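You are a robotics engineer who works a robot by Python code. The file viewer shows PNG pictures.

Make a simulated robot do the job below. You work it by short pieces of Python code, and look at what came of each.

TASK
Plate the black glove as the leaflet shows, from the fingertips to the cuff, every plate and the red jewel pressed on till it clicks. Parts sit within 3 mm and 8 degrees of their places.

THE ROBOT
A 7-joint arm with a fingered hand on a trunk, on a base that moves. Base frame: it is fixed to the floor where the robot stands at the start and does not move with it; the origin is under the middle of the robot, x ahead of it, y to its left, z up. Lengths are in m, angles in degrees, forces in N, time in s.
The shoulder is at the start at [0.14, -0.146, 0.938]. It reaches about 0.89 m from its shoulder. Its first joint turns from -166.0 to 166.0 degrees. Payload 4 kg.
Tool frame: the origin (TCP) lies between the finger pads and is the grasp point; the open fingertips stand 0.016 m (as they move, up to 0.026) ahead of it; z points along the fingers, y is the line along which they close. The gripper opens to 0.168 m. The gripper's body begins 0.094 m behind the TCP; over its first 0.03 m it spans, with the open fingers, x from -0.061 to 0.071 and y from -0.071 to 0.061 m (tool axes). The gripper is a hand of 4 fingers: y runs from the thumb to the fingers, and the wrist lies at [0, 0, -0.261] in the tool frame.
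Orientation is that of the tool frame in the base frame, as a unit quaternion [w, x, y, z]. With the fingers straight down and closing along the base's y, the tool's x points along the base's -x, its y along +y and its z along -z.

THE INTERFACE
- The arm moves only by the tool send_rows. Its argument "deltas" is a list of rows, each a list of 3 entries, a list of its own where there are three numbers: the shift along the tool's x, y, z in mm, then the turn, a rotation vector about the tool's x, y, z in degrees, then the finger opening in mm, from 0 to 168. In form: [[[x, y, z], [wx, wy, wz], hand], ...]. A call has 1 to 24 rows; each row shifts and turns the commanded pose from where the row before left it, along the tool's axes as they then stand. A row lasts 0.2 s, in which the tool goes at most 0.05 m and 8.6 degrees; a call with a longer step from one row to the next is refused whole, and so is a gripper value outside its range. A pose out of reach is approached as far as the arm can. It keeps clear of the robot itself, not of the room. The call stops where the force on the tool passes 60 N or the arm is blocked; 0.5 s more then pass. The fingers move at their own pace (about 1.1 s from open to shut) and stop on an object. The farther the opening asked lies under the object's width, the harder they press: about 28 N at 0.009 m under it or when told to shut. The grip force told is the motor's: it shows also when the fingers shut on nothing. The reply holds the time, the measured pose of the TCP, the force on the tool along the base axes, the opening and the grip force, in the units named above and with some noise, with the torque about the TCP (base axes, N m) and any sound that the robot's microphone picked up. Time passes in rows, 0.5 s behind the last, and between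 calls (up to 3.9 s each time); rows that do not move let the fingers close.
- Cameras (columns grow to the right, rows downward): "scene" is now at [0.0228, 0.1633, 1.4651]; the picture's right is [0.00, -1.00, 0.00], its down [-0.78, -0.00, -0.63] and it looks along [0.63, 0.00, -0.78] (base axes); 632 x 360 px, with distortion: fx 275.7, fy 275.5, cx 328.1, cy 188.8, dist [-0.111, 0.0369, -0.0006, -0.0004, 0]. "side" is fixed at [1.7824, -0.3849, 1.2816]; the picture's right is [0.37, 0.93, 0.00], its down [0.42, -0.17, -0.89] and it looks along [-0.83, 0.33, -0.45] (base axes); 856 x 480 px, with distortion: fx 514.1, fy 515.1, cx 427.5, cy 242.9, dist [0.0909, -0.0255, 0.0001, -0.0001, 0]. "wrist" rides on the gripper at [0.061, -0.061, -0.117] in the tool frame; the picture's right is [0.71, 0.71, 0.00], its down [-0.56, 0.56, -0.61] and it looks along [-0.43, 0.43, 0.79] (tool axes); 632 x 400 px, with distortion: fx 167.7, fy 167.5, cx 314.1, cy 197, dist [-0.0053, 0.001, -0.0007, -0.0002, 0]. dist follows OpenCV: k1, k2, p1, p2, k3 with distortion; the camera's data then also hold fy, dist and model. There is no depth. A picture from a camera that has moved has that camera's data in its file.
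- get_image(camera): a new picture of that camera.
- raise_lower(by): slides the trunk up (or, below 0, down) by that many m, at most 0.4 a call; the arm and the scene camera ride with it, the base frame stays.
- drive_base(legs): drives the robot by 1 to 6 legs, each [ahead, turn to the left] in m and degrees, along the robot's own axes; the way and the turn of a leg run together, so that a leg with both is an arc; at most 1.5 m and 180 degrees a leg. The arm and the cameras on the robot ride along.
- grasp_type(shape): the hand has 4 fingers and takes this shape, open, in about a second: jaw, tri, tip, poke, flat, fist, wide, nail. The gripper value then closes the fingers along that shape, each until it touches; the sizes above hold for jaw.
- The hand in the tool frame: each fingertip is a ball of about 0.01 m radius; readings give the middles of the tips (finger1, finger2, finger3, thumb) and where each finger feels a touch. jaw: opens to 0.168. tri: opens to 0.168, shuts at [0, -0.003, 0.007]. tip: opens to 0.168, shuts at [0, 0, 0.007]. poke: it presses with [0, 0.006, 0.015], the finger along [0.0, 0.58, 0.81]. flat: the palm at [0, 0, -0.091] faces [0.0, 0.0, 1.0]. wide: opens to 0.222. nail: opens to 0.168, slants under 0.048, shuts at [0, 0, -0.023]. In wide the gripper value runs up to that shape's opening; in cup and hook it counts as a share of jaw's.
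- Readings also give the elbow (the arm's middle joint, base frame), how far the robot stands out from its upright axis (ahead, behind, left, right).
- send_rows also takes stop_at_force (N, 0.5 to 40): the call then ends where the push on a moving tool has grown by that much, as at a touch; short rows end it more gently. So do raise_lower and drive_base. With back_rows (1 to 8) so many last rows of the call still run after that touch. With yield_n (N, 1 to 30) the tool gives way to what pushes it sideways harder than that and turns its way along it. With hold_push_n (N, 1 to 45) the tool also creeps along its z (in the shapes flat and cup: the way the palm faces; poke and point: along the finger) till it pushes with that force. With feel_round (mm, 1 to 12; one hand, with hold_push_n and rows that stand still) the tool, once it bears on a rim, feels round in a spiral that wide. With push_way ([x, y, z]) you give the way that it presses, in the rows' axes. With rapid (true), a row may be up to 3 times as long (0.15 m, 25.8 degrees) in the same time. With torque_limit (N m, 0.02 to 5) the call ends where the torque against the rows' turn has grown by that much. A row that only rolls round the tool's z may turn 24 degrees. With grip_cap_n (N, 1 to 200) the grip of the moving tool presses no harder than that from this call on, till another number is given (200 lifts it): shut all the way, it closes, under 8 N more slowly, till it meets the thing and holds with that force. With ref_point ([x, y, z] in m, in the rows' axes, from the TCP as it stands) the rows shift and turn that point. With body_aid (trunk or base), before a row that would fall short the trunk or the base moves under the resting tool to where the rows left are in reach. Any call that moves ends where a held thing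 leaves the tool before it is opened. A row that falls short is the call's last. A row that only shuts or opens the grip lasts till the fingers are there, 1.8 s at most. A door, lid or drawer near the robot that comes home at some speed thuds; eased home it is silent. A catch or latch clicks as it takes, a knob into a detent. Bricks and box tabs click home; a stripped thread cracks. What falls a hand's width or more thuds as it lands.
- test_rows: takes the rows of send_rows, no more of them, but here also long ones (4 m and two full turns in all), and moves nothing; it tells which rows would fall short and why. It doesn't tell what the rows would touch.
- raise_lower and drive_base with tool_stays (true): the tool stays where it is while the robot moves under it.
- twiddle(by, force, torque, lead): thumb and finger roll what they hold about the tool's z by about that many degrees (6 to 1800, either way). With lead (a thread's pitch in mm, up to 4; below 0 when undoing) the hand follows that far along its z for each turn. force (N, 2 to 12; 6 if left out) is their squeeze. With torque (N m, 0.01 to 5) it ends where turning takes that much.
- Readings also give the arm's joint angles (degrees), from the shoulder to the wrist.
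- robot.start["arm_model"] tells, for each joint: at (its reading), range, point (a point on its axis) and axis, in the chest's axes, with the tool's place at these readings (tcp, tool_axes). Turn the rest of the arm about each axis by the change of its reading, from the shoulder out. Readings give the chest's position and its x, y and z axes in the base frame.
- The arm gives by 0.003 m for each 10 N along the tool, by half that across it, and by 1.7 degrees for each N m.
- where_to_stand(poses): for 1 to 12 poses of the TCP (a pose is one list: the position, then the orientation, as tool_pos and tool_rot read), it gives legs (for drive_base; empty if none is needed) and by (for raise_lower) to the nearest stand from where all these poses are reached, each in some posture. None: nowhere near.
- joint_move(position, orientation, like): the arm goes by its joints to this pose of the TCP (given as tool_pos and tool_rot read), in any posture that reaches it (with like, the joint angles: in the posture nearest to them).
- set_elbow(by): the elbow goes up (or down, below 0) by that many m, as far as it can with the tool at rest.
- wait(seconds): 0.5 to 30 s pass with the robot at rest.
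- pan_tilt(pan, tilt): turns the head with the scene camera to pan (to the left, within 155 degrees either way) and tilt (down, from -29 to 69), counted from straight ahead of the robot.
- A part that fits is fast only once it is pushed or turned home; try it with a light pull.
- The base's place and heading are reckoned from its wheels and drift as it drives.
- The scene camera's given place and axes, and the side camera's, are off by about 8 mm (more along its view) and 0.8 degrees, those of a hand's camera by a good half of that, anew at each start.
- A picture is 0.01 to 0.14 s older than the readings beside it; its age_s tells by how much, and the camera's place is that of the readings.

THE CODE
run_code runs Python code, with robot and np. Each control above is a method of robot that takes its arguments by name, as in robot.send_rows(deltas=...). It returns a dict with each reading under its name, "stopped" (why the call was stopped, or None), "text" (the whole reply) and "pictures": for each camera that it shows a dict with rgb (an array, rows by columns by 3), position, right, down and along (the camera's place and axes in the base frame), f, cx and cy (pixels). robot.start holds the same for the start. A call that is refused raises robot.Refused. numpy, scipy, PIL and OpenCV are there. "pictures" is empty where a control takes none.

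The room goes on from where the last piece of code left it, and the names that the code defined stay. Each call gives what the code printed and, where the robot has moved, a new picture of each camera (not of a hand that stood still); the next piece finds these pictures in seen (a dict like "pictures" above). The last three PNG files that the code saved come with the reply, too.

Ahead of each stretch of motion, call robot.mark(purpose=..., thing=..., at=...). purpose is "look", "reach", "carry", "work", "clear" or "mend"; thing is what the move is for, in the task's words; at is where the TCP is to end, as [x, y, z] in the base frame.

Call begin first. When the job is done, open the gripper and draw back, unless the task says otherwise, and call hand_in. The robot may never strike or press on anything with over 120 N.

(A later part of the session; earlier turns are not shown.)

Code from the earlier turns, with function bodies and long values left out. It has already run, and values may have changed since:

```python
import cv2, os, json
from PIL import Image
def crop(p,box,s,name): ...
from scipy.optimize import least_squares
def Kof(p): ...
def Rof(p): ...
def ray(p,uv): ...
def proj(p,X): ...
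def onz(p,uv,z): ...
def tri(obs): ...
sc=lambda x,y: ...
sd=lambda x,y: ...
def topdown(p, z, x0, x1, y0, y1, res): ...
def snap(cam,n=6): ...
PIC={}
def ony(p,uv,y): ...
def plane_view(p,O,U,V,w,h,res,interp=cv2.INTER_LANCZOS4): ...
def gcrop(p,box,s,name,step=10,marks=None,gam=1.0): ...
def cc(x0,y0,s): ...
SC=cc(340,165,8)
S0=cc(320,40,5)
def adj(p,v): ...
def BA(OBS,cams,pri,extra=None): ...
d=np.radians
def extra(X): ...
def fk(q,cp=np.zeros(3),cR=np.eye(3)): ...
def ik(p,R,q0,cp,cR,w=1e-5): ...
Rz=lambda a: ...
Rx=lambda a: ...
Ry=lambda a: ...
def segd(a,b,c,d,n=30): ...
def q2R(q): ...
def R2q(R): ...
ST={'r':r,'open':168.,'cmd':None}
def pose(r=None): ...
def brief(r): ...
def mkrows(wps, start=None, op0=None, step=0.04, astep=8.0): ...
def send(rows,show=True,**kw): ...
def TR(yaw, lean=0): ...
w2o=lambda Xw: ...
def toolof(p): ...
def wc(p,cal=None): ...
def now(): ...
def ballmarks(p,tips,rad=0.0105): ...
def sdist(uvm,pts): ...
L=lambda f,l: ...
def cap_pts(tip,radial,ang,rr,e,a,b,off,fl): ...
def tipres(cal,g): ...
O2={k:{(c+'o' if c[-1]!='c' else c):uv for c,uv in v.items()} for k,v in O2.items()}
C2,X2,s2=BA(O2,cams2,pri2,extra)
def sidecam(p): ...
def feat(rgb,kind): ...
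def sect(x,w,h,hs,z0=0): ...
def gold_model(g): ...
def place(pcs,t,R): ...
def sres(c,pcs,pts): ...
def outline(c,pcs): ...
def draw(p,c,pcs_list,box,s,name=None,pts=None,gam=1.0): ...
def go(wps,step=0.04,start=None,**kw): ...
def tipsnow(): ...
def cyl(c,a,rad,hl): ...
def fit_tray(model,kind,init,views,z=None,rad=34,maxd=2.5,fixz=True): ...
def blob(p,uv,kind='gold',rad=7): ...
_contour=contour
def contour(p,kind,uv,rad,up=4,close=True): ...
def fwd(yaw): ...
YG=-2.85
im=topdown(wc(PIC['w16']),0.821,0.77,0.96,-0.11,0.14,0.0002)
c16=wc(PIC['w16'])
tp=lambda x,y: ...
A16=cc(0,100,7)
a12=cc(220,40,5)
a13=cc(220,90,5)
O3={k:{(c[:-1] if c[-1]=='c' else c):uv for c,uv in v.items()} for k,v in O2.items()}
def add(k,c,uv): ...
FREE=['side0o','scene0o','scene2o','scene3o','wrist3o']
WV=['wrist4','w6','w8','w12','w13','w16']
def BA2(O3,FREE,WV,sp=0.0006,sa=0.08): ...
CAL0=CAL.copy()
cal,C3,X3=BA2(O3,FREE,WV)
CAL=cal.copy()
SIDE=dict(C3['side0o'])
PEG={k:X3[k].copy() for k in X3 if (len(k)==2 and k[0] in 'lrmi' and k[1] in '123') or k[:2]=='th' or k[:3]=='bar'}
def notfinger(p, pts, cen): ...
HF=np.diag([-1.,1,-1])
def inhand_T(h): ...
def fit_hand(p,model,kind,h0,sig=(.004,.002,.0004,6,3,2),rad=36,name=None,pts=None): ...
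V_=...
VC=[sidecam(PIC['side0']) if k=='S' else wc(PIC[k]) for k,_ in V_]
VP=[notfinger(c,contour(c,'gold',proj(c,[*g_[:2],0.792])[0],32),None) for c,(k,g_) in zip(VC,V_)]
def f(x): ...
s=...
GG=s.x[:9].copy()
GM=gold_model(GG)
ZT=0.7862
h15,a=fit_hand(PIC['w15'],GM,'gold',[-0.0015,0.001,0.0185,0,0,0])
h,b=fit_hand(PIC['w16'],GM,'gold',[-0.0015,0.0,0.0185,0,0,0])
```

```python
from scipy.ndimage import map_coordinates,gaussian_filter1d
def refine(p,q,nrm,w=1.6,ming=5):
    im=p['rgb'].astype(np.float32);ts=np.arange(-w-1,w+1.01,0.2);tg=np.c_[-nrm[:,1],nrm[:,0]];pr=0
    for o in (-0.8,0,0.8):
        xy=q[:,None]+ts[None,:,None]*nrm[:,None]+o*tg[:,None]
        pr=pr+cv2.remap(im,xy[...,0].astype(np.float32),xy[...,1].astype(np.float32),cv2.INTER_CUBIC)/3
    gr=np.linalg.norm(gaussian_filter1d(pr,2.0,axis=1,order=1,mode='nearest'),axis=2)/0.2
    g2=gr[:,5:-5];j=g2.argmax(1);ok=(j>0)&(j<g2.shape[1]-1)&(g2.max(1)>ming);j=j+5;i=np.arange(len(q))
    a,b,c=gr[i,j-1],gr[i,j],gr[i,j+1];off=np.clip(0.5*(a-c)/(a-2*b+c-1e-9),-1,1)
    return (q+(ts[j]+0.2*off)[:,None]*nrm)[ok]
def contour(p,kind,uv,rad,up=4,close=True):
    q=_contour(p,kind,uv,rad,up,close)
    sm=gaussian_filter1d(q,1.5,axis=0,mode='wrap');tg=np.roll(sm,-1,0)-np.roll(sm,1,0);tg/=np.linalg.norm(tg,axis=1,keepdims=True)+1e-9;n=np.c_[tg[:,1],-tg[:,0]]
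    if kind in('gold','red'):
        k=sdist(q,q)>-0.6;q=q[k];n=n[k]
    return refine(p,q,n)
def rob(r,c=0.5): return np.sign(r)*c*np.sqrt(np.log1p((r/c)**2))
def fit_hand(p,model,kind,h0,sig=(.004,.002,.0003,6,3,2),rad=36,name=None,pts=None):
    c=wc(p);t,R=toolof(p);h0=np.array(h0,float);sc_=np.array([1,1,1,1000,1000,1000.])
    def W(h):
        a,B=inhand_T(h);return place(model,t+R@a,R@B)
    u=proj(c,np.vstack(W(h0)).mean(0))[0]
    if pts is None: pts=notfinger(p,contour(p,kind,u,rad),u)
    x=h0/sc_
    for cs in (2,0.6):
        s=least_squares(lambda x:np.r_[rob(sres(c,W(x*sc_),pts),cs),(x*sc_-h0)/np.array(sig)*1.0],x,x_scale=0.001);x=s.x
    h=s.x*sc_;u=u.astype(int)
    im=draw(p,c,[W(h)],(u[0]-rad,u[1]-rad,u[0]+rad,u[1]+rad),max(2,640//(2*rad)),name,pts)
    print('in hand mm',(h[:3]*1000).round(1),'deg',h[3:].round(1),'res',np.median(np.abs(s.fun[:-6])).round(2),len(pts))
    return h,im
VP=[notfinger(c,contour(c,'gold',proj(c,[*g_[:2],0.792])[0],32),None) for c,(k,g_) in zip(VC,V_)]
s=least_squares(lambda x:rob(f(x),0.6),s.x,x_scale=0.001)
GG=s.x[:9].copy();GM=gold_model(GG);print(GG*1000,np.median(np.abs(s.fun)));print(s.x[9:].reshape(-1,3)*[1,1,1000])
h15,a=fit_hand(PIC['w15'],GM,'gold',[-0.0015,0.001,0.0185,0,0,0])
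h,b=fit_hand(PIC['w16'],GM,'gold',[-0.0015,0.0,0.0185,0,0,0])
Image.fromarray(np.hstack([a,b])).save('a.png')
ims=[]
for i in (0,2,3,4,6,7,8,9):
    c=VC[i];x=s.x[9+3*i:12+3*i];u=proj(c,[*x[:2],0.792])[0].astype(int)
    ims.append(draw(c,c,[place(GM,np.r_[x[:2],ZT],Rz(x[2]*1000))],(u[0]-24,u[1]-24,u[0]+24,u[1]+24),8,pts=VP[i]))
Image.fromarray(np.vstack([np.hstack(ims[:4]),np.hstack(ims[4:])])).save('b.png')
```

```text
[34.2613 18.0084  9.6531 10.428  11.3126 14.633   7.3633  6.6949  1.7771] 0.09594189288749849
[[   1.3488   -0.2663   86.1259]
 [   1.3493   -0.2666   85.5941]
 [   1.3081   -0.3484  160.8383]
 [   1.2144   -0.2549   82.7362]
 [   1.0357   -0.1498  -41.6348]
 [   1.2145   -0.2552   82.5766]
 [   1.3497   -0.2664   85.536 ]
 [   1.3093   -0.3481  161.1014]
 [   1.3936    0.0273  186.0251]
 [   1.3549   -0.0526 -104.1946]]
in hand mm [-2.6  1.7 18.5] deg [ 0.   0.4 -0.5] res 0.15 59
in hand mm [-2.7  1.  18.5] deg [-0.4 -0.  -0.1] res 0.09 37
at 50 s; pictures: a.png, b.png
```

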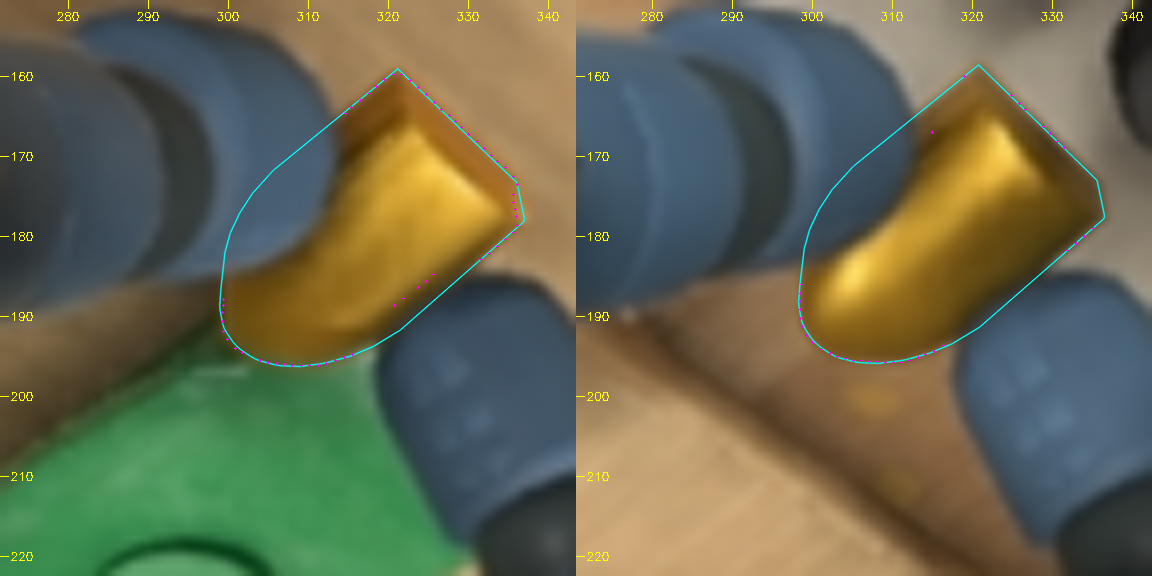

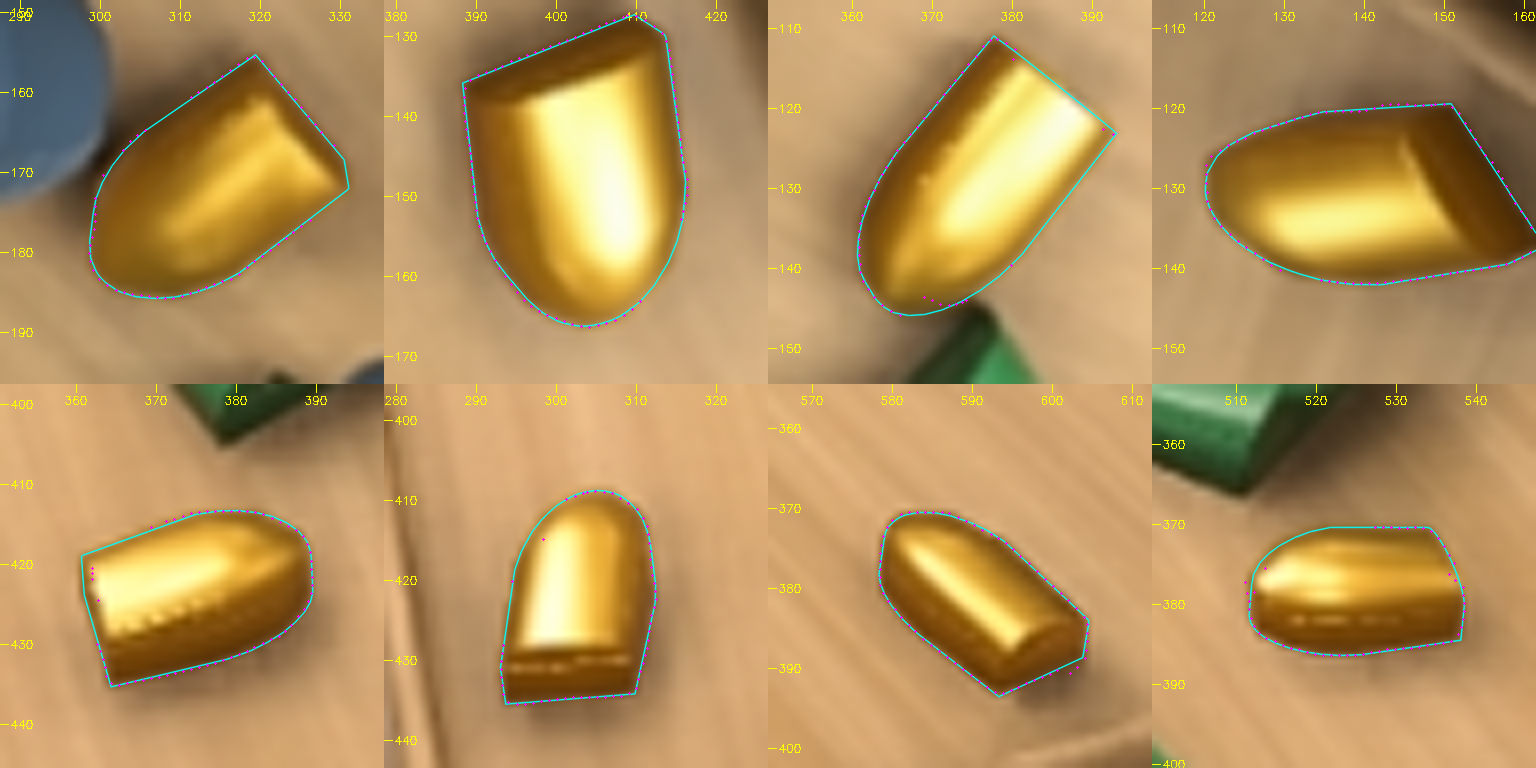

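```python
ZS=0.8158
def seat_tcp(h,xy,z,yaw,keep_level=True):
    a,B=inhand_T(h)
    R=TR(yaw-h[3]) if keep_level else Rz(yaw)@B.T
    return np.r_[xy[:2],z]-R@a,R
def peg_model(L=0.012,W=0.006,H=0.0035,ch=0.0015):
    return [np.array([[sx*(L/2-c),sy*(W/2-c),z] for sx in(-1,1) for sy in(-1,1) for c,z in((0,-H),(0,-ch),(ch,0))])]
def pegs_w(keys): return [place(peg_model() if k[:3]!='bar' else peg_model(.008,.032),PEG[k],Rz(YG)) for k in keys]
T,R=seat_tcp(h,PEG['l1'],ZS,YG)
robot.mark(purpose='carry',thing='the first gold fingertip plate to the little finger',at=T.tolist())
r=go([([0.90,0.035,0.850],R,0,0.02),(T+[0,0,0.0115],R,0,0.015)])
PIC['w17']=snap('wrist',3);PIC['w17']=snap('wrist',12);PIC['w17']['r']=r;PIC['s17']=snap('side',5)
h,b=fit_hand(PIC['w17'],GM,'gold',[-0.0027,0.001,0.0185,0,0,0])
draw(PIC['w17'],wc(PIC['w17']),pegs_w(PEG),(250,20,450,230),6,'a.png',gam=0.7)
t,R=toolof(PIC['w17']);a,B=inhand_T(h)
draw(PIC['s17'],SIDE,[place(GM,t+R@a,R@B)]+pegs_w(['i1','m1','r1']),(390,170,500,260),9,'b.png',gam=0.7)
print(t+R@a-PEG['l1'])
```

```text
t 51.5 p [0.8799 0.0717 0.8467] yaw -2.5 z [-0.004 -0.002 -1.   ] F [-0.5, 0.1, -1.1] T [0.0, 0.01, -0.02] w 0.0168 g 3.8 q [-7.2, -10.9, 65.5, 46.7, -0.4, 67.9, 18.1] chest z 1.1061 ['touch: [-, [-0.0003, 0.01, 0.0087], -, [-0.0004, -0.0102, 0.0092]]', "joints allow a turn about the tool's z of: [160.0, -190.0]"]
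  cam-pose [0.8802 0.0715 0.8467] err mm [ 2.5 -1.   0.9] deg [-0.08  0.18 -0.2 ] rows 6
in hand mm [-2.7  1.  18.5] deg [-0.2  0.2  0. ] res 0.13 30
[ 0.0024 -0.0011  0.0089]
at 52 s; pictures: scene, wrist, side, a.png, b.png
```

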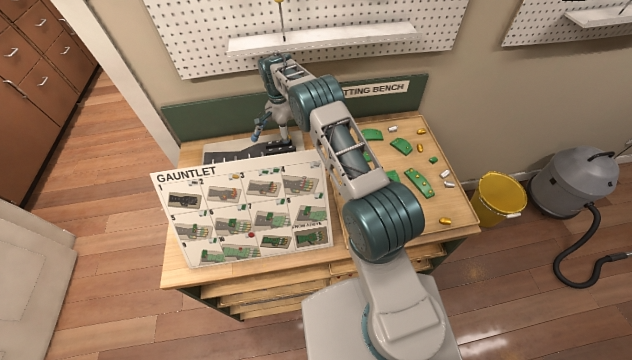

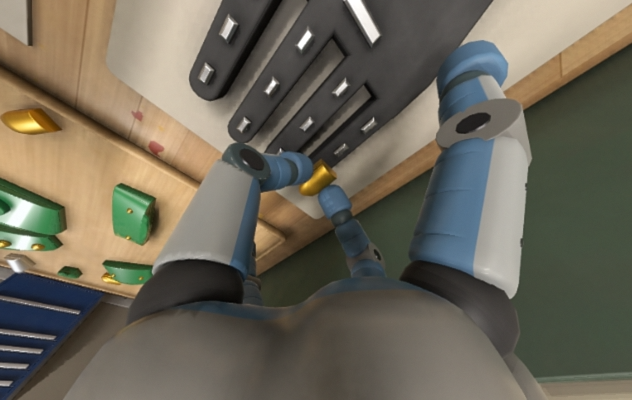

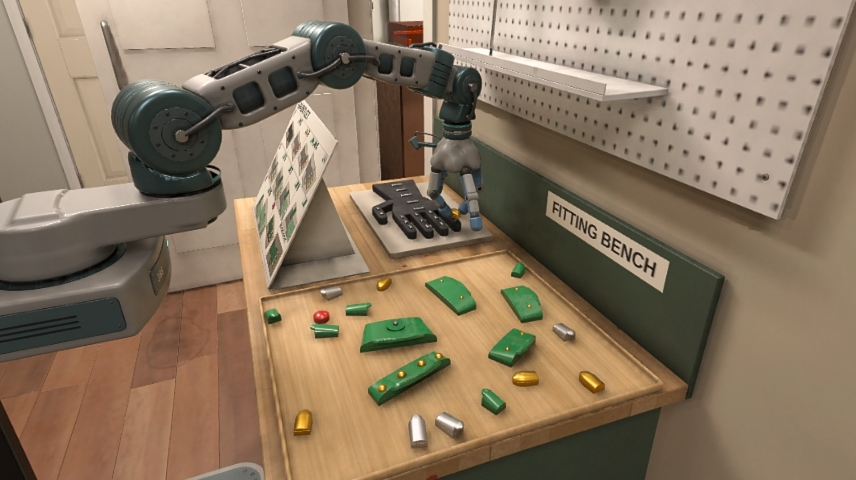

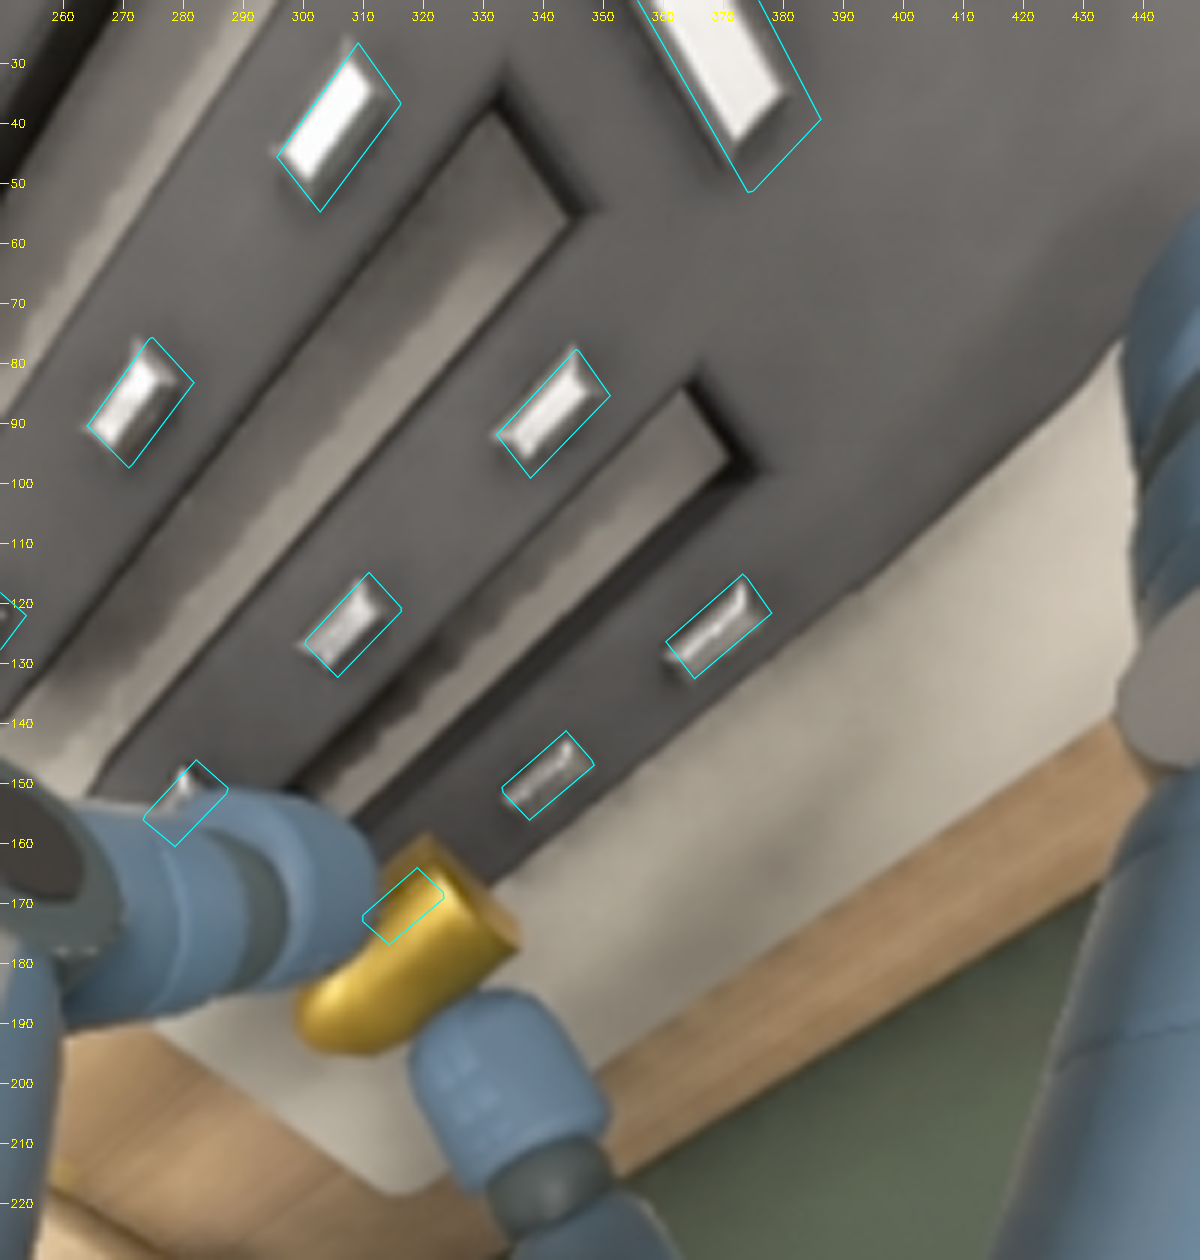

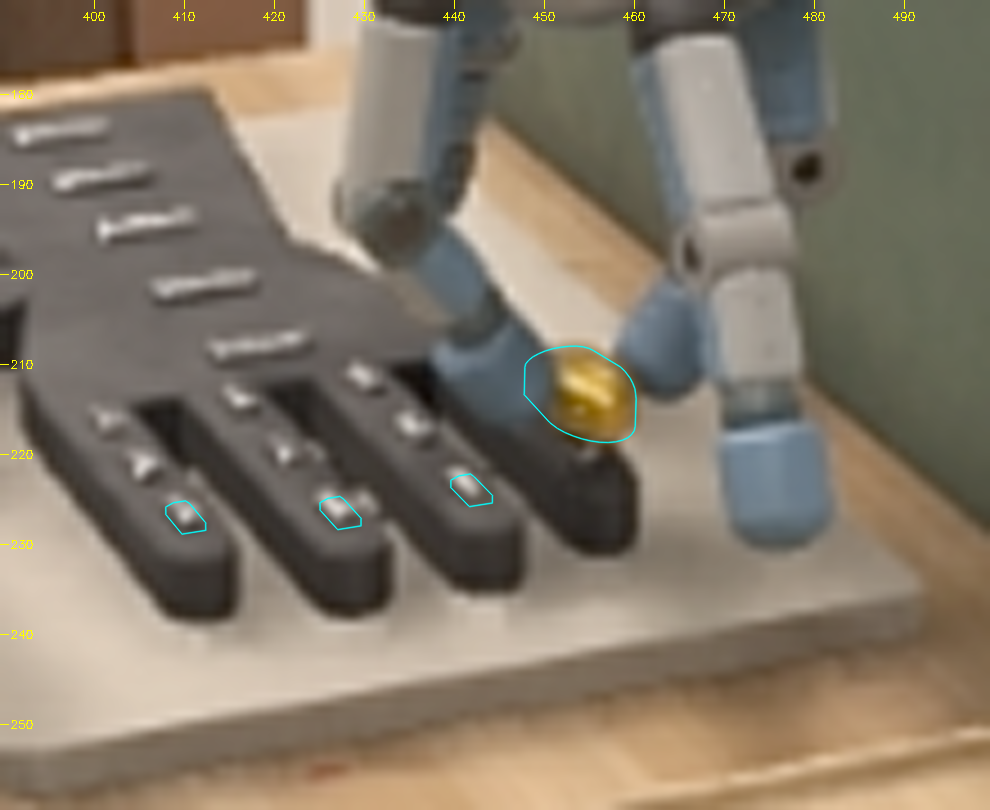

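```python
T,R=seat_tcp(h,PEG['l1']+[0,-0.0003,0],ZS,YG)
r=go([(T+[0,0,0.0055],R,0,0.003)])
PIC['w18']=snap('wrist',10);PIC['w18']['r']=r
t,Rr=toolof(PIC['w18']);print(t,(t-T)*1000)
im=topdown(wc(PIC['w18']),0.8193,0.77,0.92,-0.05,0.11,0.0002);im=np.ascontiguousarray((255*(im/255.)**0.7).astype(np.uint8))
for k,v in PEG.items(): cv2.drawMarker(im,(int((v[0]-0.77)/0.0002),int((0.11-v[1])/0.0002)),(255,0,0),cv2.MARKER_CROSS,12,1)
Image.fromarray(im).save('a.png')
```

```text
t 52.4 p [0.8757 0.0725 0.8372] yaw -2.5 z [-0.004 -0.002 -1.   ] F [-0.3, 1.1, 1.7] T [0.03, -0.01, 0.04] w 0.0166 g 4.0 q [-7.6, -10.8, 66.7, 46.1, -0.3, 67.3, 18.2] chest z 1.1061 ['touch: [-, [0.0009, 0.0097, 0.0099], -, [0.0005, -0.0095, 0.0088]]', "joints allow a turn about the tool's z of: [160.0, -190.0]"]
  cam-pose [0.8765 0.0715 0.838 ] err mm [-1.2 -0.8 -1.8] deg [-0.14  0.13  0.02] rows 3
[0.8765 0.0715 0.838 ] [-1.1844 -0.8108  3.702 ]
at 52 s; pictures: scene, wrist, side, a.png
```

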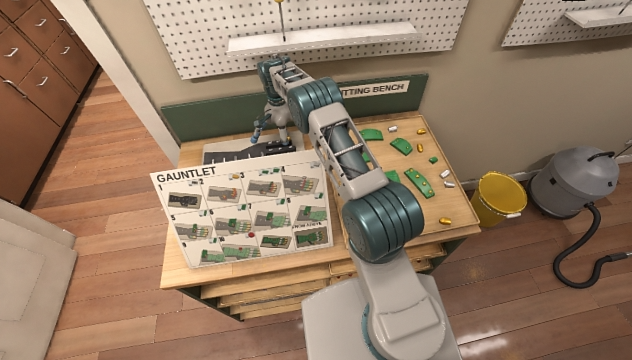

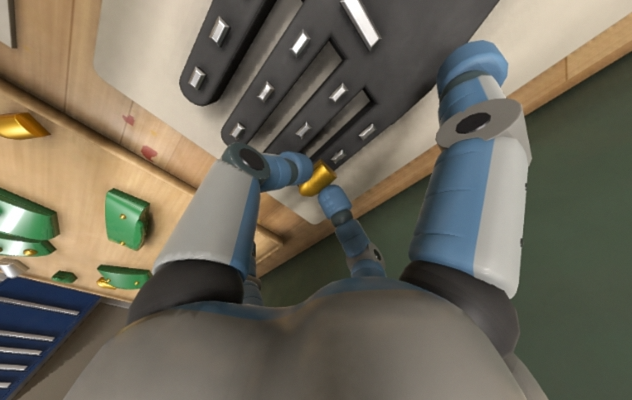

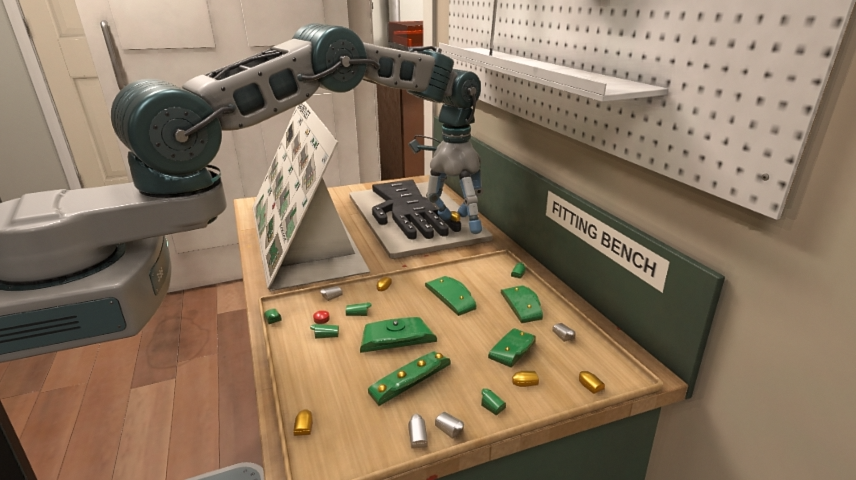

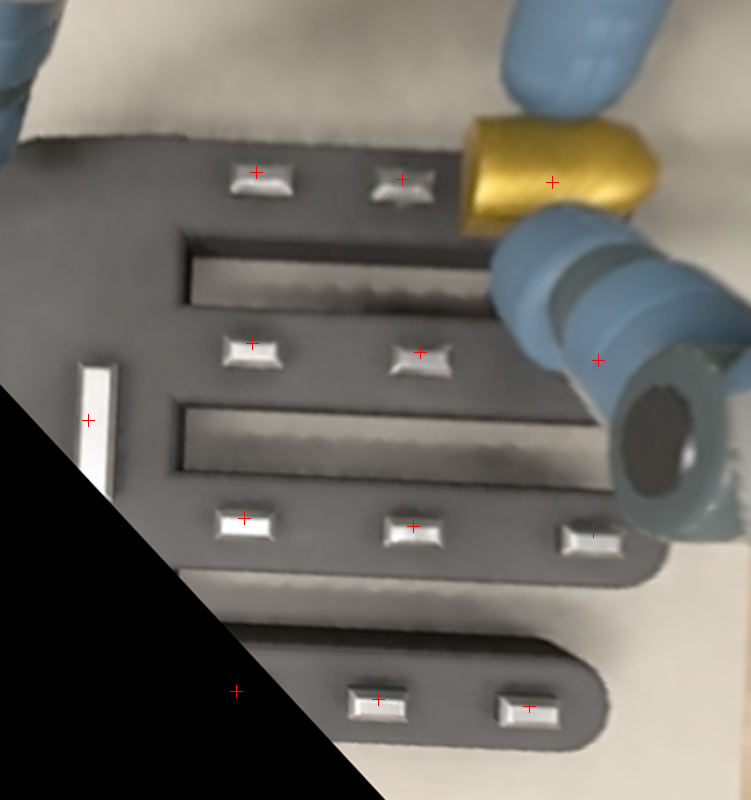

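```python
def dw(v,op=0,n=1,R=None):
    R=ST['R'] if R is None else R
    return [[(R.T@np.array(v,float)/n).round(3).tolist(),[0,0,0],op] for i in range(n)]
def st():
    ST['p'],ST['R']=now();return ST['p']
robot.mark(purpose='work',thing='press the gold plate onto the little finger',at=T.tolist())
r=send(dw([0.8,0,0])+dw([0,0,-7],n=7),stop_at_force=4);print(r['fingertips'],(st()-T)*1000)
PIC['w19']=snap('wrist',10);PIC['w19']['r']=r;PIC['s19']=snap('side',5)
h2,b=fit_hand(PIC['w19'],GM,'gold',h,name='a.png')
gcrop(PIC['s19'],(420,185,490,245),12,'b.png',gam=0.7);
```

```text
t 54.5 p [0.8775 0.0725 0.8348] yaw -2.6 z [-0.002  0.    -1.   ] F [2.9, 0.5, 1.1] T [0.0, 0.0, 0.01] w 0.0149 g 4.0 q [-7.5, -10.9, 66.8, 46.6, -0.2, 66.5, 18.1] chest z 1.106 ['touch: [-, [0.0001, 0.01, 0.0092], -, [0.0007, -0.0098, 0.0088]]', "joints allow a turn about the tool's z of: [160.0, -190.0]", 'heard: snap', "stopped in row 8: the force on the tool changed by as much as was asked; the commanded pose now lies on the row's line, as far along as the tool got"]
[[0.1069, -0.0002, 0.0002], [-0.0002, 0.017, 0.0072], [-0.1074, -0.0005, 0.0003], [0.0008, -0.0174, 0.0069]] [-1.6545 -1.3433  1.3049]
in hand mm [-3.4  1.2 18.5] deg [-0.1 -0.  -0.1] res 0.17 32
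at 55 s; pictures: scene, wrist, side, a.png, b.png
```

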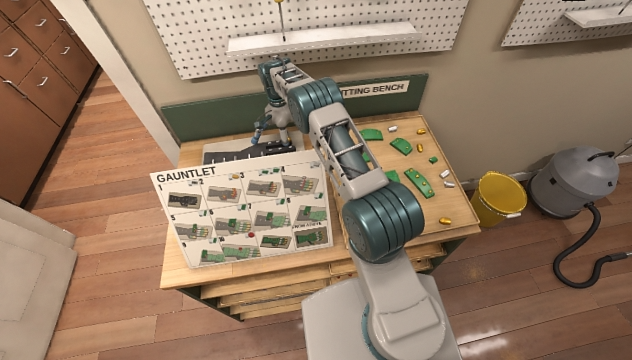

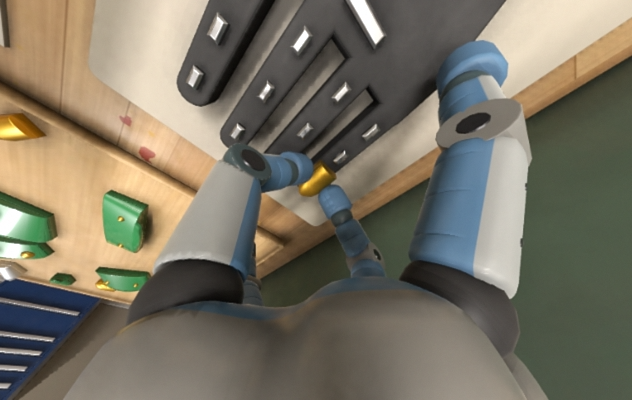

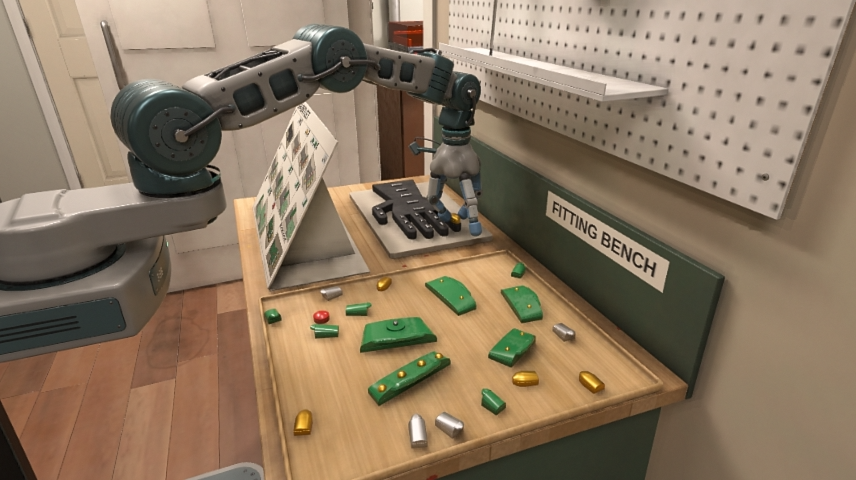

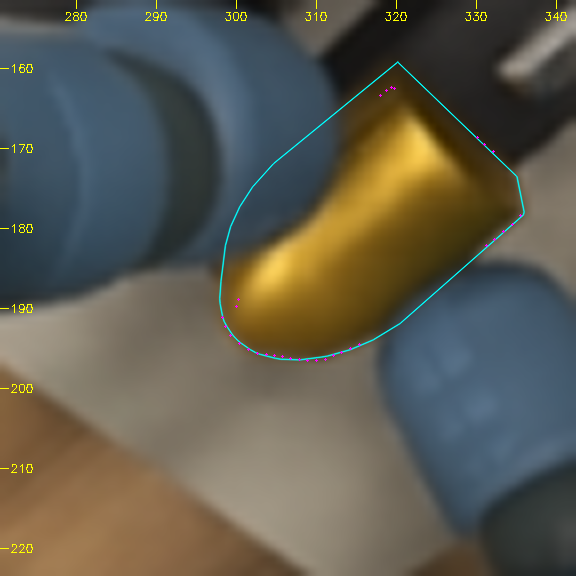

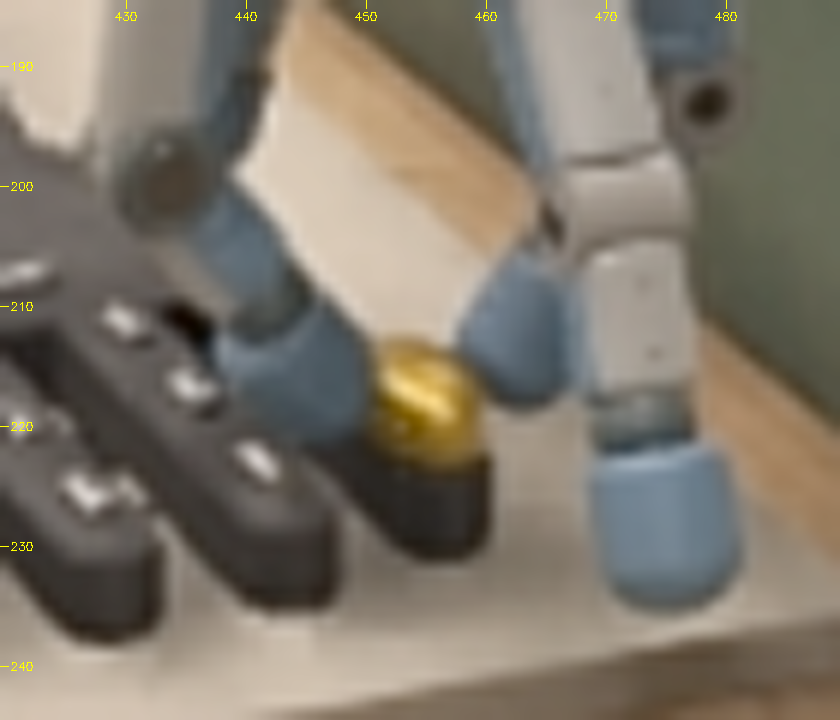

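```python
r=send(dw([1.0,0,0.6])+dw([0,0,2.4],n=3),stop_at_force=3);print(r['fingertips'],r.get('touch'),(st()-T)*1000)
PIC['w20']=snap('wrist',6)
h2,b=fit_hand(PIC['w20'],GM,'gold',h,name='a.png')
```

```text
t 56.5 p [0.8764 0.0718 0.8369] yaw -2.5 z [-0.002  0.    -1.   ] F [-0.3, 0.7, 1.5] T [-0.01, 0.04, -0.01] w 0.0138 g 4.3 q [-7.6, -10.8, 66.7, 46.3, -0.3, 67.0, 18.1] chest z 1.1061 ['touch: [-, [-0.001, 0.0095, 0.0114], -, [0.0003, -0.0096, 0.0118]]', "joints allow a turn about the tool's z of: [160.0, -190.0]"]
[[0.1069, -0.0002, 0.0002], [0.0003, 0.0146, 0.0058], [-0.1074, -0.0005, 0.0003], [0.0005, -0.0153, 0.0064]] [None, [-0.001, 0.0095, 0.0114], None, [0.0003, -0.0096, 0.0118]] [-2.2013 -0.0775  3.2034]
in hand mm [-2.8 -0.7 18.6] deg [ 0.4 -0.   0.2] res 0.16 29
at 56 s; pictures: scene, wrist, side, a.png
```

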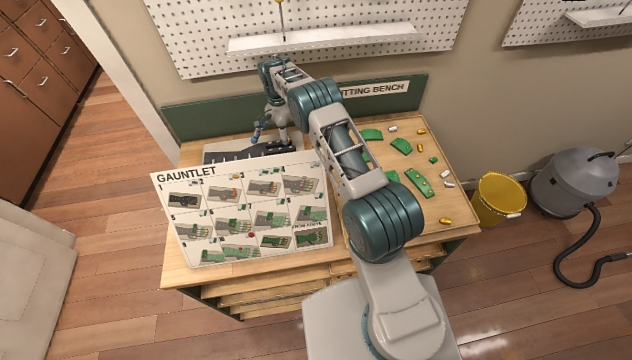

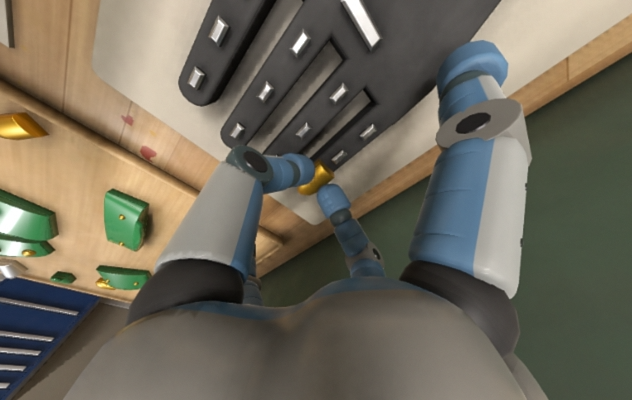

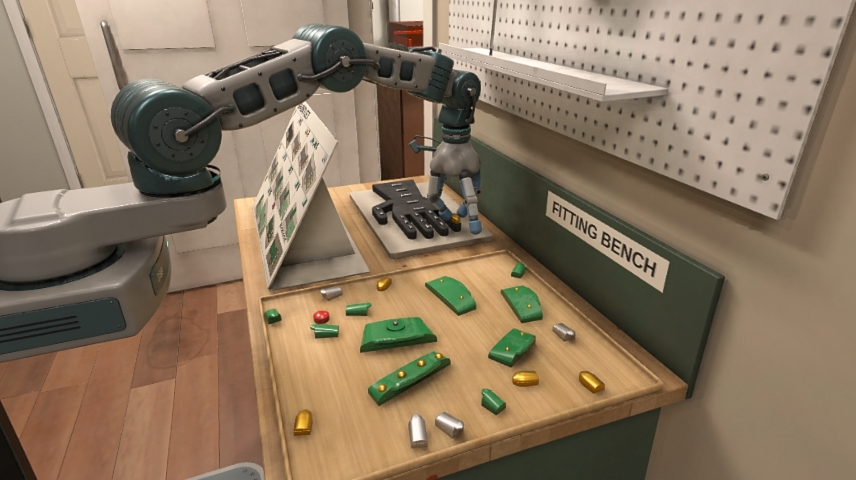

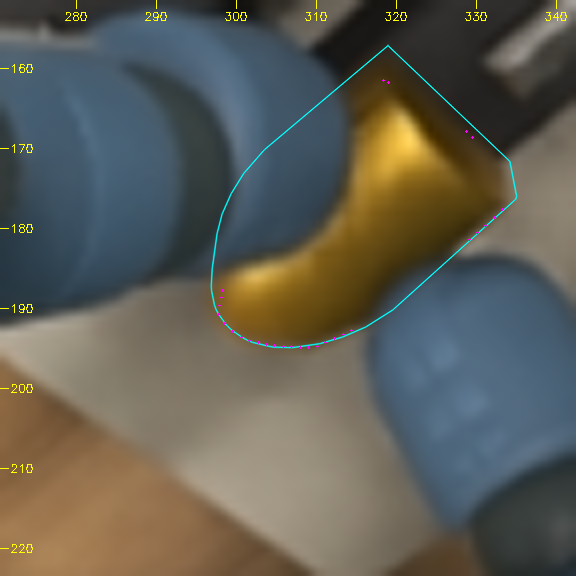

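```python
robot.mark(purpose='clear',thing='the gold plate on the little finger',at=[0.90,0.03,0.86])
p=st();R=ST['R']
g=np.array([1.0357,-0.1498,-41.6])
r=go([(p+[0,0,0.002],R,30),(p+[0,0,0.011],R,30,0.005),([0.90,0.035,0.853],R,30,0.025),([0.93,-0.01,0.868],TR(-8),30,0.03)])
PIC['w21']=snap('wrist',10);PIC['w21']['r']=r;PIC['s21']=snap('side',4)
robot.mark(purpose='reach',thing='the second gold fingertip plate',at=[g[0],g[1],0.805])
r=go([([g[0],g[1]-0.018,0.85],TR(g[2]),30,0.035)])
PIC['w22a']=snap('wrist',8)
r=robot.drive_base(legs=[[0.018,0]]);ST['r']=r;brief(r);print(r['robot x, y, heading'],r['chest position'])
PIC['w22']=snap('wrist',3);PIC['w22']=snap('wrist',10);PIC['w22']['r']=r
ga,a=fit_tray(GM,'gold',g,[wc(PIC['w22a'])]);gb,b=fit_tray(GM,'gold',g,[wc(PIC['w22'])])
Image.fromarray(np.hstack([a,b])).save('a.png')
gcrop(PIC['w21'],(280,20,470,230),6,'b.png',gam=0.7);
```

```text
t 58.4 p [ 0.9321 -0.0102  0.8684] yaw -7.9 z [-0.    -0.004 -1.   ] F [-0.1, -0.2, -0.6] T [-0.01, -0.02, 0.01] w 0.0313 g 0.1 q [1.8, -19.5, 41.3, 87.1, -0.2, 51.7, 22.7] chest z 1.106 ["joints allow a turn about the tool's z of: [160.0, -200.0]"]
  cam-pose [ 0.9321 -0.0092  0.8678] err mm [ 2.1  0.8 -0.2] deg [-0.29  0.09  0.09] rows 7
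t 60.8 p [ 1.0354 -0.1652  0.849 ] yaw -41.7 z [ 0.004  0.    -1.   ] F [0.1, 0.2, -0.1] T [0.06, 0.03, -0.02] w 0.0313 g 0.2 q [9.7, -19.5, 17.6, 134.0, 0.2, 28.3, 48.4] chest z 1.1061 ["joints allow a turn about the tool's z of: [140.0, -230.0]"]
  cam-pose [ 1.0358 -0.165   0.8496] err mm [ 0.1  2.8 -0.4] deg [ 0.02 -0.2  -0.12] rows 6
t 61.6 p [ 1.0363 -0.1481  0.8499] yaw -41.7 z [ 0.003  0.003 -1.   ] F [0.0, -1.1, 0.6] T [0.08, 0.01, -0.01] w 0.0313 g 0.0 q [9.7, -19.5, 17.6, 134.0, 0.2, 28.4, 48.3] chest z 1.1068 []
[1.0286, -0.6508, 87.1] [1.0279, -0.6501, 1.1068]
fit [  1.0358  -0.1508 -42.6834] med res 0.13
fit [  1.0355  -0.1511 -41.8129] med res 0.3
at 62 s; pictures: scene, wrist, side, a.png, b.png
```

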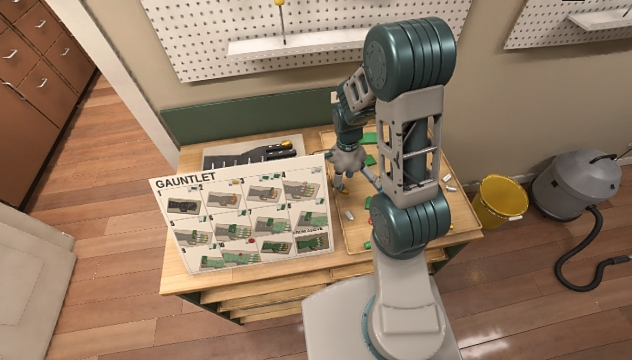

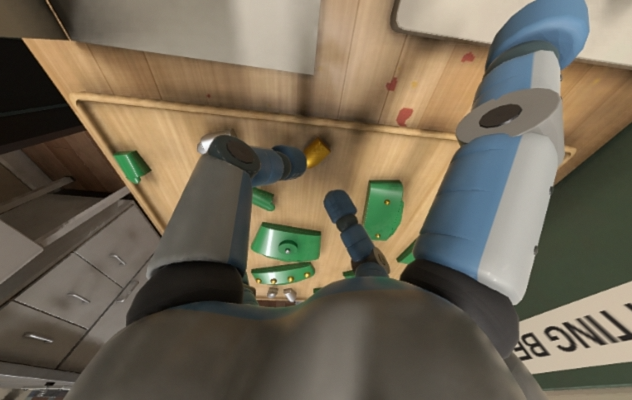

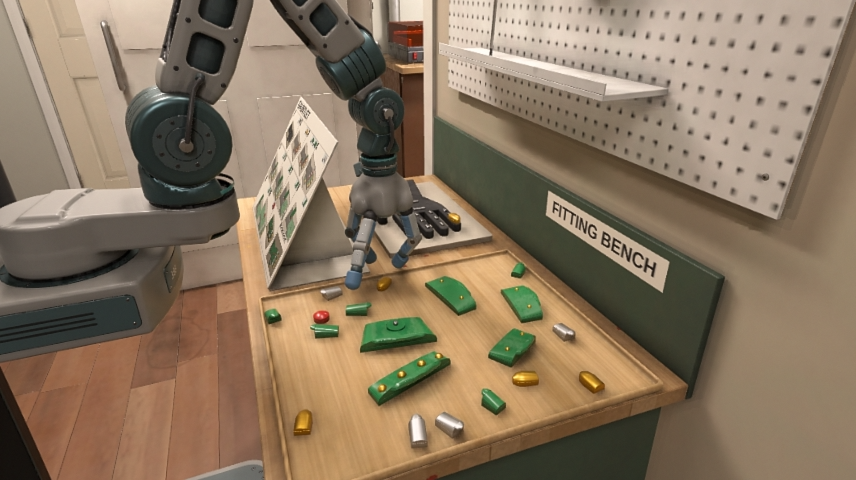

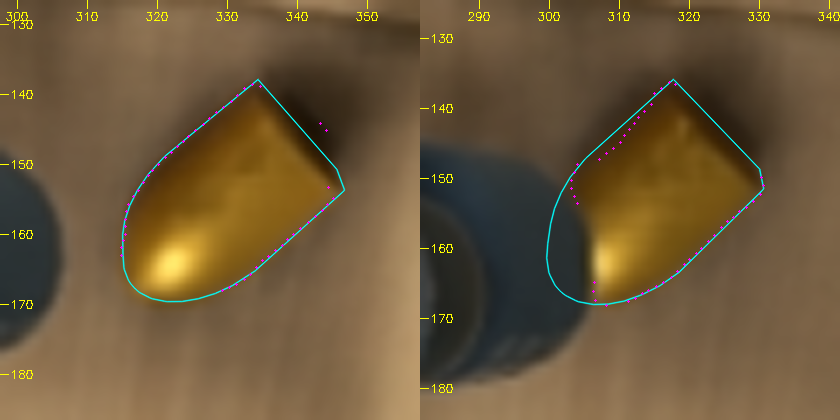

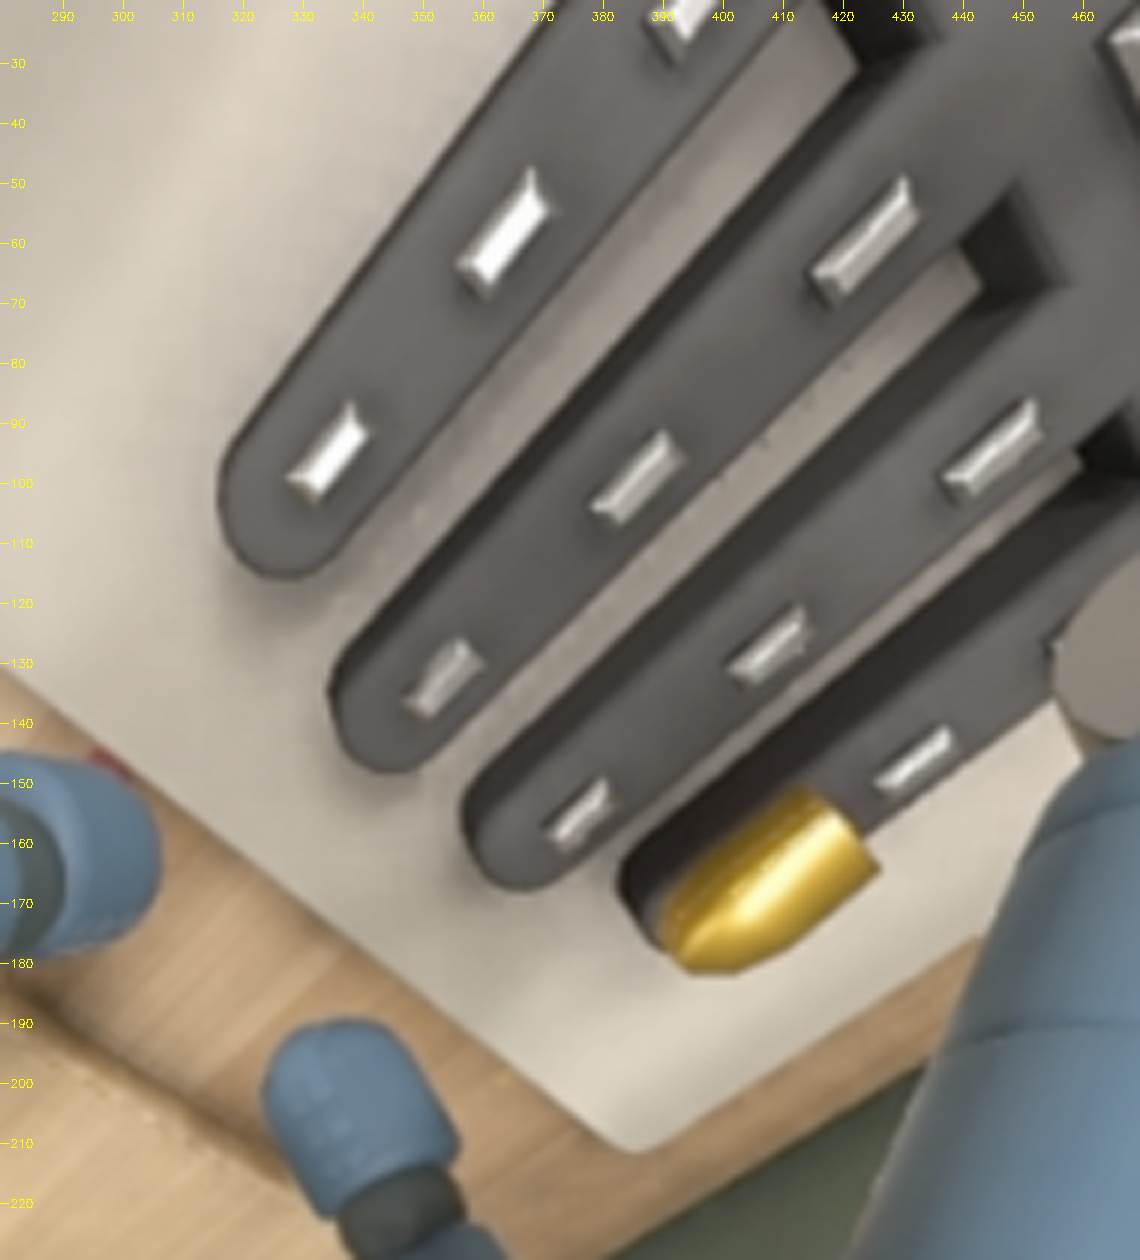

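```python
GO0=np.array([0.8189,0.0058,0.8160]);GY=-2.85     # glove frame: origin under the middle finger's first peg, on the glove's top
def gw(loc,G=None):
    G=np.r_[GO0,GY] if G is None else G
    return np.array(loc)@Rz(G[3]).T+G[:3]
def gl_(Xw): return (np.array(Xw)-GO0)@Rz(GY)
for k in PEG: print(k,(gl_(PEG[k])*1000).round(1),end='; ')
FP=dict(w=0.0095,sp=0.034,xl=0.0872,xs=0.076,h=0.021)
FY={'i':-1,'m':0,'r':1,'l':2}
def finger_piece(f,FP):
    xt=FP['xl'] if f in 'mr' else FP['xs'];w=FP['w'];y=FY[f]*FP['sp'];a=np.linspace(-np.pi/2,np.pi/2,17)
    o=np.vstack([np.c_[xt-w+w*np.cos(a),y+w*np.sin(a)],[[-0.014,y+w],[-0.014,y-w]]])
    return np.vstack([np.c_[o,np.zeros(len(o))],np.c_[o,np.full(len(o),-FP['h'])]])
def window(uv,held=True):
    x,y=uv.T
    ok=((y<134)&(x>20)&(x<430))|((x>340)&(x<425)&(y<182))|((x>362)&(x<412)&(y<215))|((y<30)&(x<450))
    if not held: ok|=(x>310)&(x<345)&(y<184)
    return ok&(y>4)&(x>4)
def sil_samples(c,Pw,step=1.5):
    uv=proj(c,Pw);i=cv2.convexHull(uv.astype(np.float32),returnPoints=False)[:,0];out=[];cen=uv.mean(0)
    for a,b in zip(i,np.roll(i,-1)):
        e=uv[b]-uv[a];l=np.linalg.norm(e)
        if l<0.3 or l>900: continue
        n=np.array([e[1],-e[0]])/l;n*=np.sign(n@(uv[a]-cen))
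        k=max(1,int(round(l/step)))
        for t in (np.arange(k)+.5)/k: out.append((a,b,t,n[0],n[1]))
    o=np.array(out);return o[:,0].astype(int),o[:,1].astype(int),o[:,2],o[:,3:]
def search(p,q,nrm,w,ming=6):
    im=p['rgb'].astype(np.float32);ts=np.arange(-w-1,w+1.01,0.2);tg=np.c_[-nrm[:,1],nrm[:,0]];pr=0
    for o in (-0.8,0,0.8):
        xy=q[:,None]+ts[None,:,None]*nrm[:,None]+o*tg[:,None]
        pr=pr+cv2.remap(im,xy[...,0].astype(np.float32),xy[...,1].astype(np.float32),cv2.INTER_CUBIC)/3
    gr=np.linalg.norm(gaussian_filter1d(pr,2.0,axis=1,order=1,mode='nearest'),axis=2)/0.2
    g2=gr[:,5:-5];j=g2.argmax(1);ok=(j>0)&(j<g2.shape[1]-1)&(g2.max(1)>ming);j=j+5;i=np.arange(len(q))
    a,b,c=gr[i,j-1],gr[i,j],gr[i,j+1];off=np.clip(0.5*(a-c)/(a-2*b+c-1e-9),-1,1)
    return q+(ts[j]+0.2*off)[:,None]*nrm,ok
def edge_obs(p,c,pieces,use,w,held=True,keep=None,win=True):
    # pieces: world point sets; returns per used piece the outline samples that no other piece touches, with the found edge
    uvs=[proj(c,q) for q in pieces];dist=[np.linalg.norm(q.mean(0)-c['position']) for q in pieces];out=[]
    for k in use:
        if ((pieces[k]-c['position'])@np.array(c['along'])).min()<0.02: continue
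        a,b,t,n=sil_samples(c,pieces[k]);Xs=pieces[k][a]*(1-t[:,None])+pieces[k][b]*t[:,None];q=proj(c,Xs)
        ok=window(q,held) if win else np.ones(len(q),bool)
        if keep: ok&=keep(k,Xs)
        for j in range(len(pieces)):
            if j!=k and ok.any() and ((pieces[j]-c['position'])@np.array(c['along'])).min()>0.02: ok&=sdist(uvs[j],q)>w+0.8
        if ok.sum()==0: continue
        e,o2=search(p,q[ok],n[ok],w)
        out.append((k,a[ok][o2],b[ok][o2],t[ok][o2],n[ok][o2],e[o2]))
    return out
def edge_res(c,pieces,obs):
    return np.concatenate([((proj(c,pieces[k][a]*(1-t[:,None])+pieces[k][b]*t[:,None])-e)*n).sum(1) for k,a,b,t,n,e in obs if len(a)])
VW=['w16','w17','w18','w19','w21'];keys=list(FP)
def pcs_of(x,i):
    fp=dict(zip(keys,x[:5]));G=np.r_[GO0+x[9+4*i:12+4*i],GY+x[12+4*i]*1000]
    P_=[gw(finger_piece(f,fp),G) for f in 'imrl']
    if VW[i]=='w21': P_.append(gw(GM[0]@Rz(x[8]*1000).T+[x[5],2*fp['sp']+x[6],x[7]],G))
    return P_
x=np.r_[[FP[k] for k in keys],0.0586,0,0,0,np.zeros(4*len(VW))]
for w in (3,2,1.5):
    OB=[edge_obs(PIC[v],wc(PIC[v]),pcs_of(x,i),range(len(pcs_of(x,i))),w,held=v!='w21',keep=lambda k,Xs:gl_(Xs)[:,0]>0.0) for i,v in enumerate(VW)]
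    s=least_squares(lambda x:np.r_[np.concatenate([rob(edge_res(wc(PIC[v]),pcs_of(x,i),OB[i]),0.5) for i,v in enumerate(VW)]),x[9:]/np.tile([.001,.001,.0005,.0002],len(VW))*0.7,x[7]/.001,(x[2]+x[3]-0.1632)/0.001*0.2],x,x_scale=0.001);x=s.x
print();print(x[:9]*1000,np.median(np.abs(s.fun)));print(x[9:].reshape(-1,4)*1000)
xg=x.copy()
for nm,i in (('a.png',4),('b.png',2)):
    v=VW[i];draw(PIC[v],wc(PIC[v]),[pcs_of(x,i)],(170,10,450,210),5,nm,np.vstack([o[5] for o in OB[i]]),gam=0.7)
```

```text
l1 [58.1 70.6  3.2]; l3 [-1.  69.7  3.3]; r1 [69.1 35.6  3.3]; r3 [-0.2 35.5  3.3]; bar1 [-32.1  18.5   2.7]; bar5 [-203.    18.3    3.4]; th1 [-35.7 -71.8   2.5]; th2 [-65.7 -71.8   3.5]; l2 [28.2 69.9  3.2]; r2 [33.6 35.5  3.3]; m1 [69.7  1.3  3.3]; m2 [33.7  0.7  3.3]; m3 [-0.   0.5  3.3]; i1 [ 58.7 -34.2   3.3]; i2 [ 28.5 -34.4   3.3]; i3 [  0.1 -34.2   3.2]; 
[10.2124 34.2448 87.6372 76.8998 13.9076 58.2572  2.2717 -0.0008 -0.2648] 0.09001865217809406
[[ 0.5973 -0.4028  0.5115  0.0839]
 [ 0.2034 -0.0008 -0.1141  0.1651]
 [-0.0128 -0.5593 -0.7635  0.1376]
 [-1.6445 -0.5542  0.6179  0.1384]
 [ 0.9457 -0.8628 -0.4593  0.2093]]
at 62 s; pictures: a.png, b.png
```

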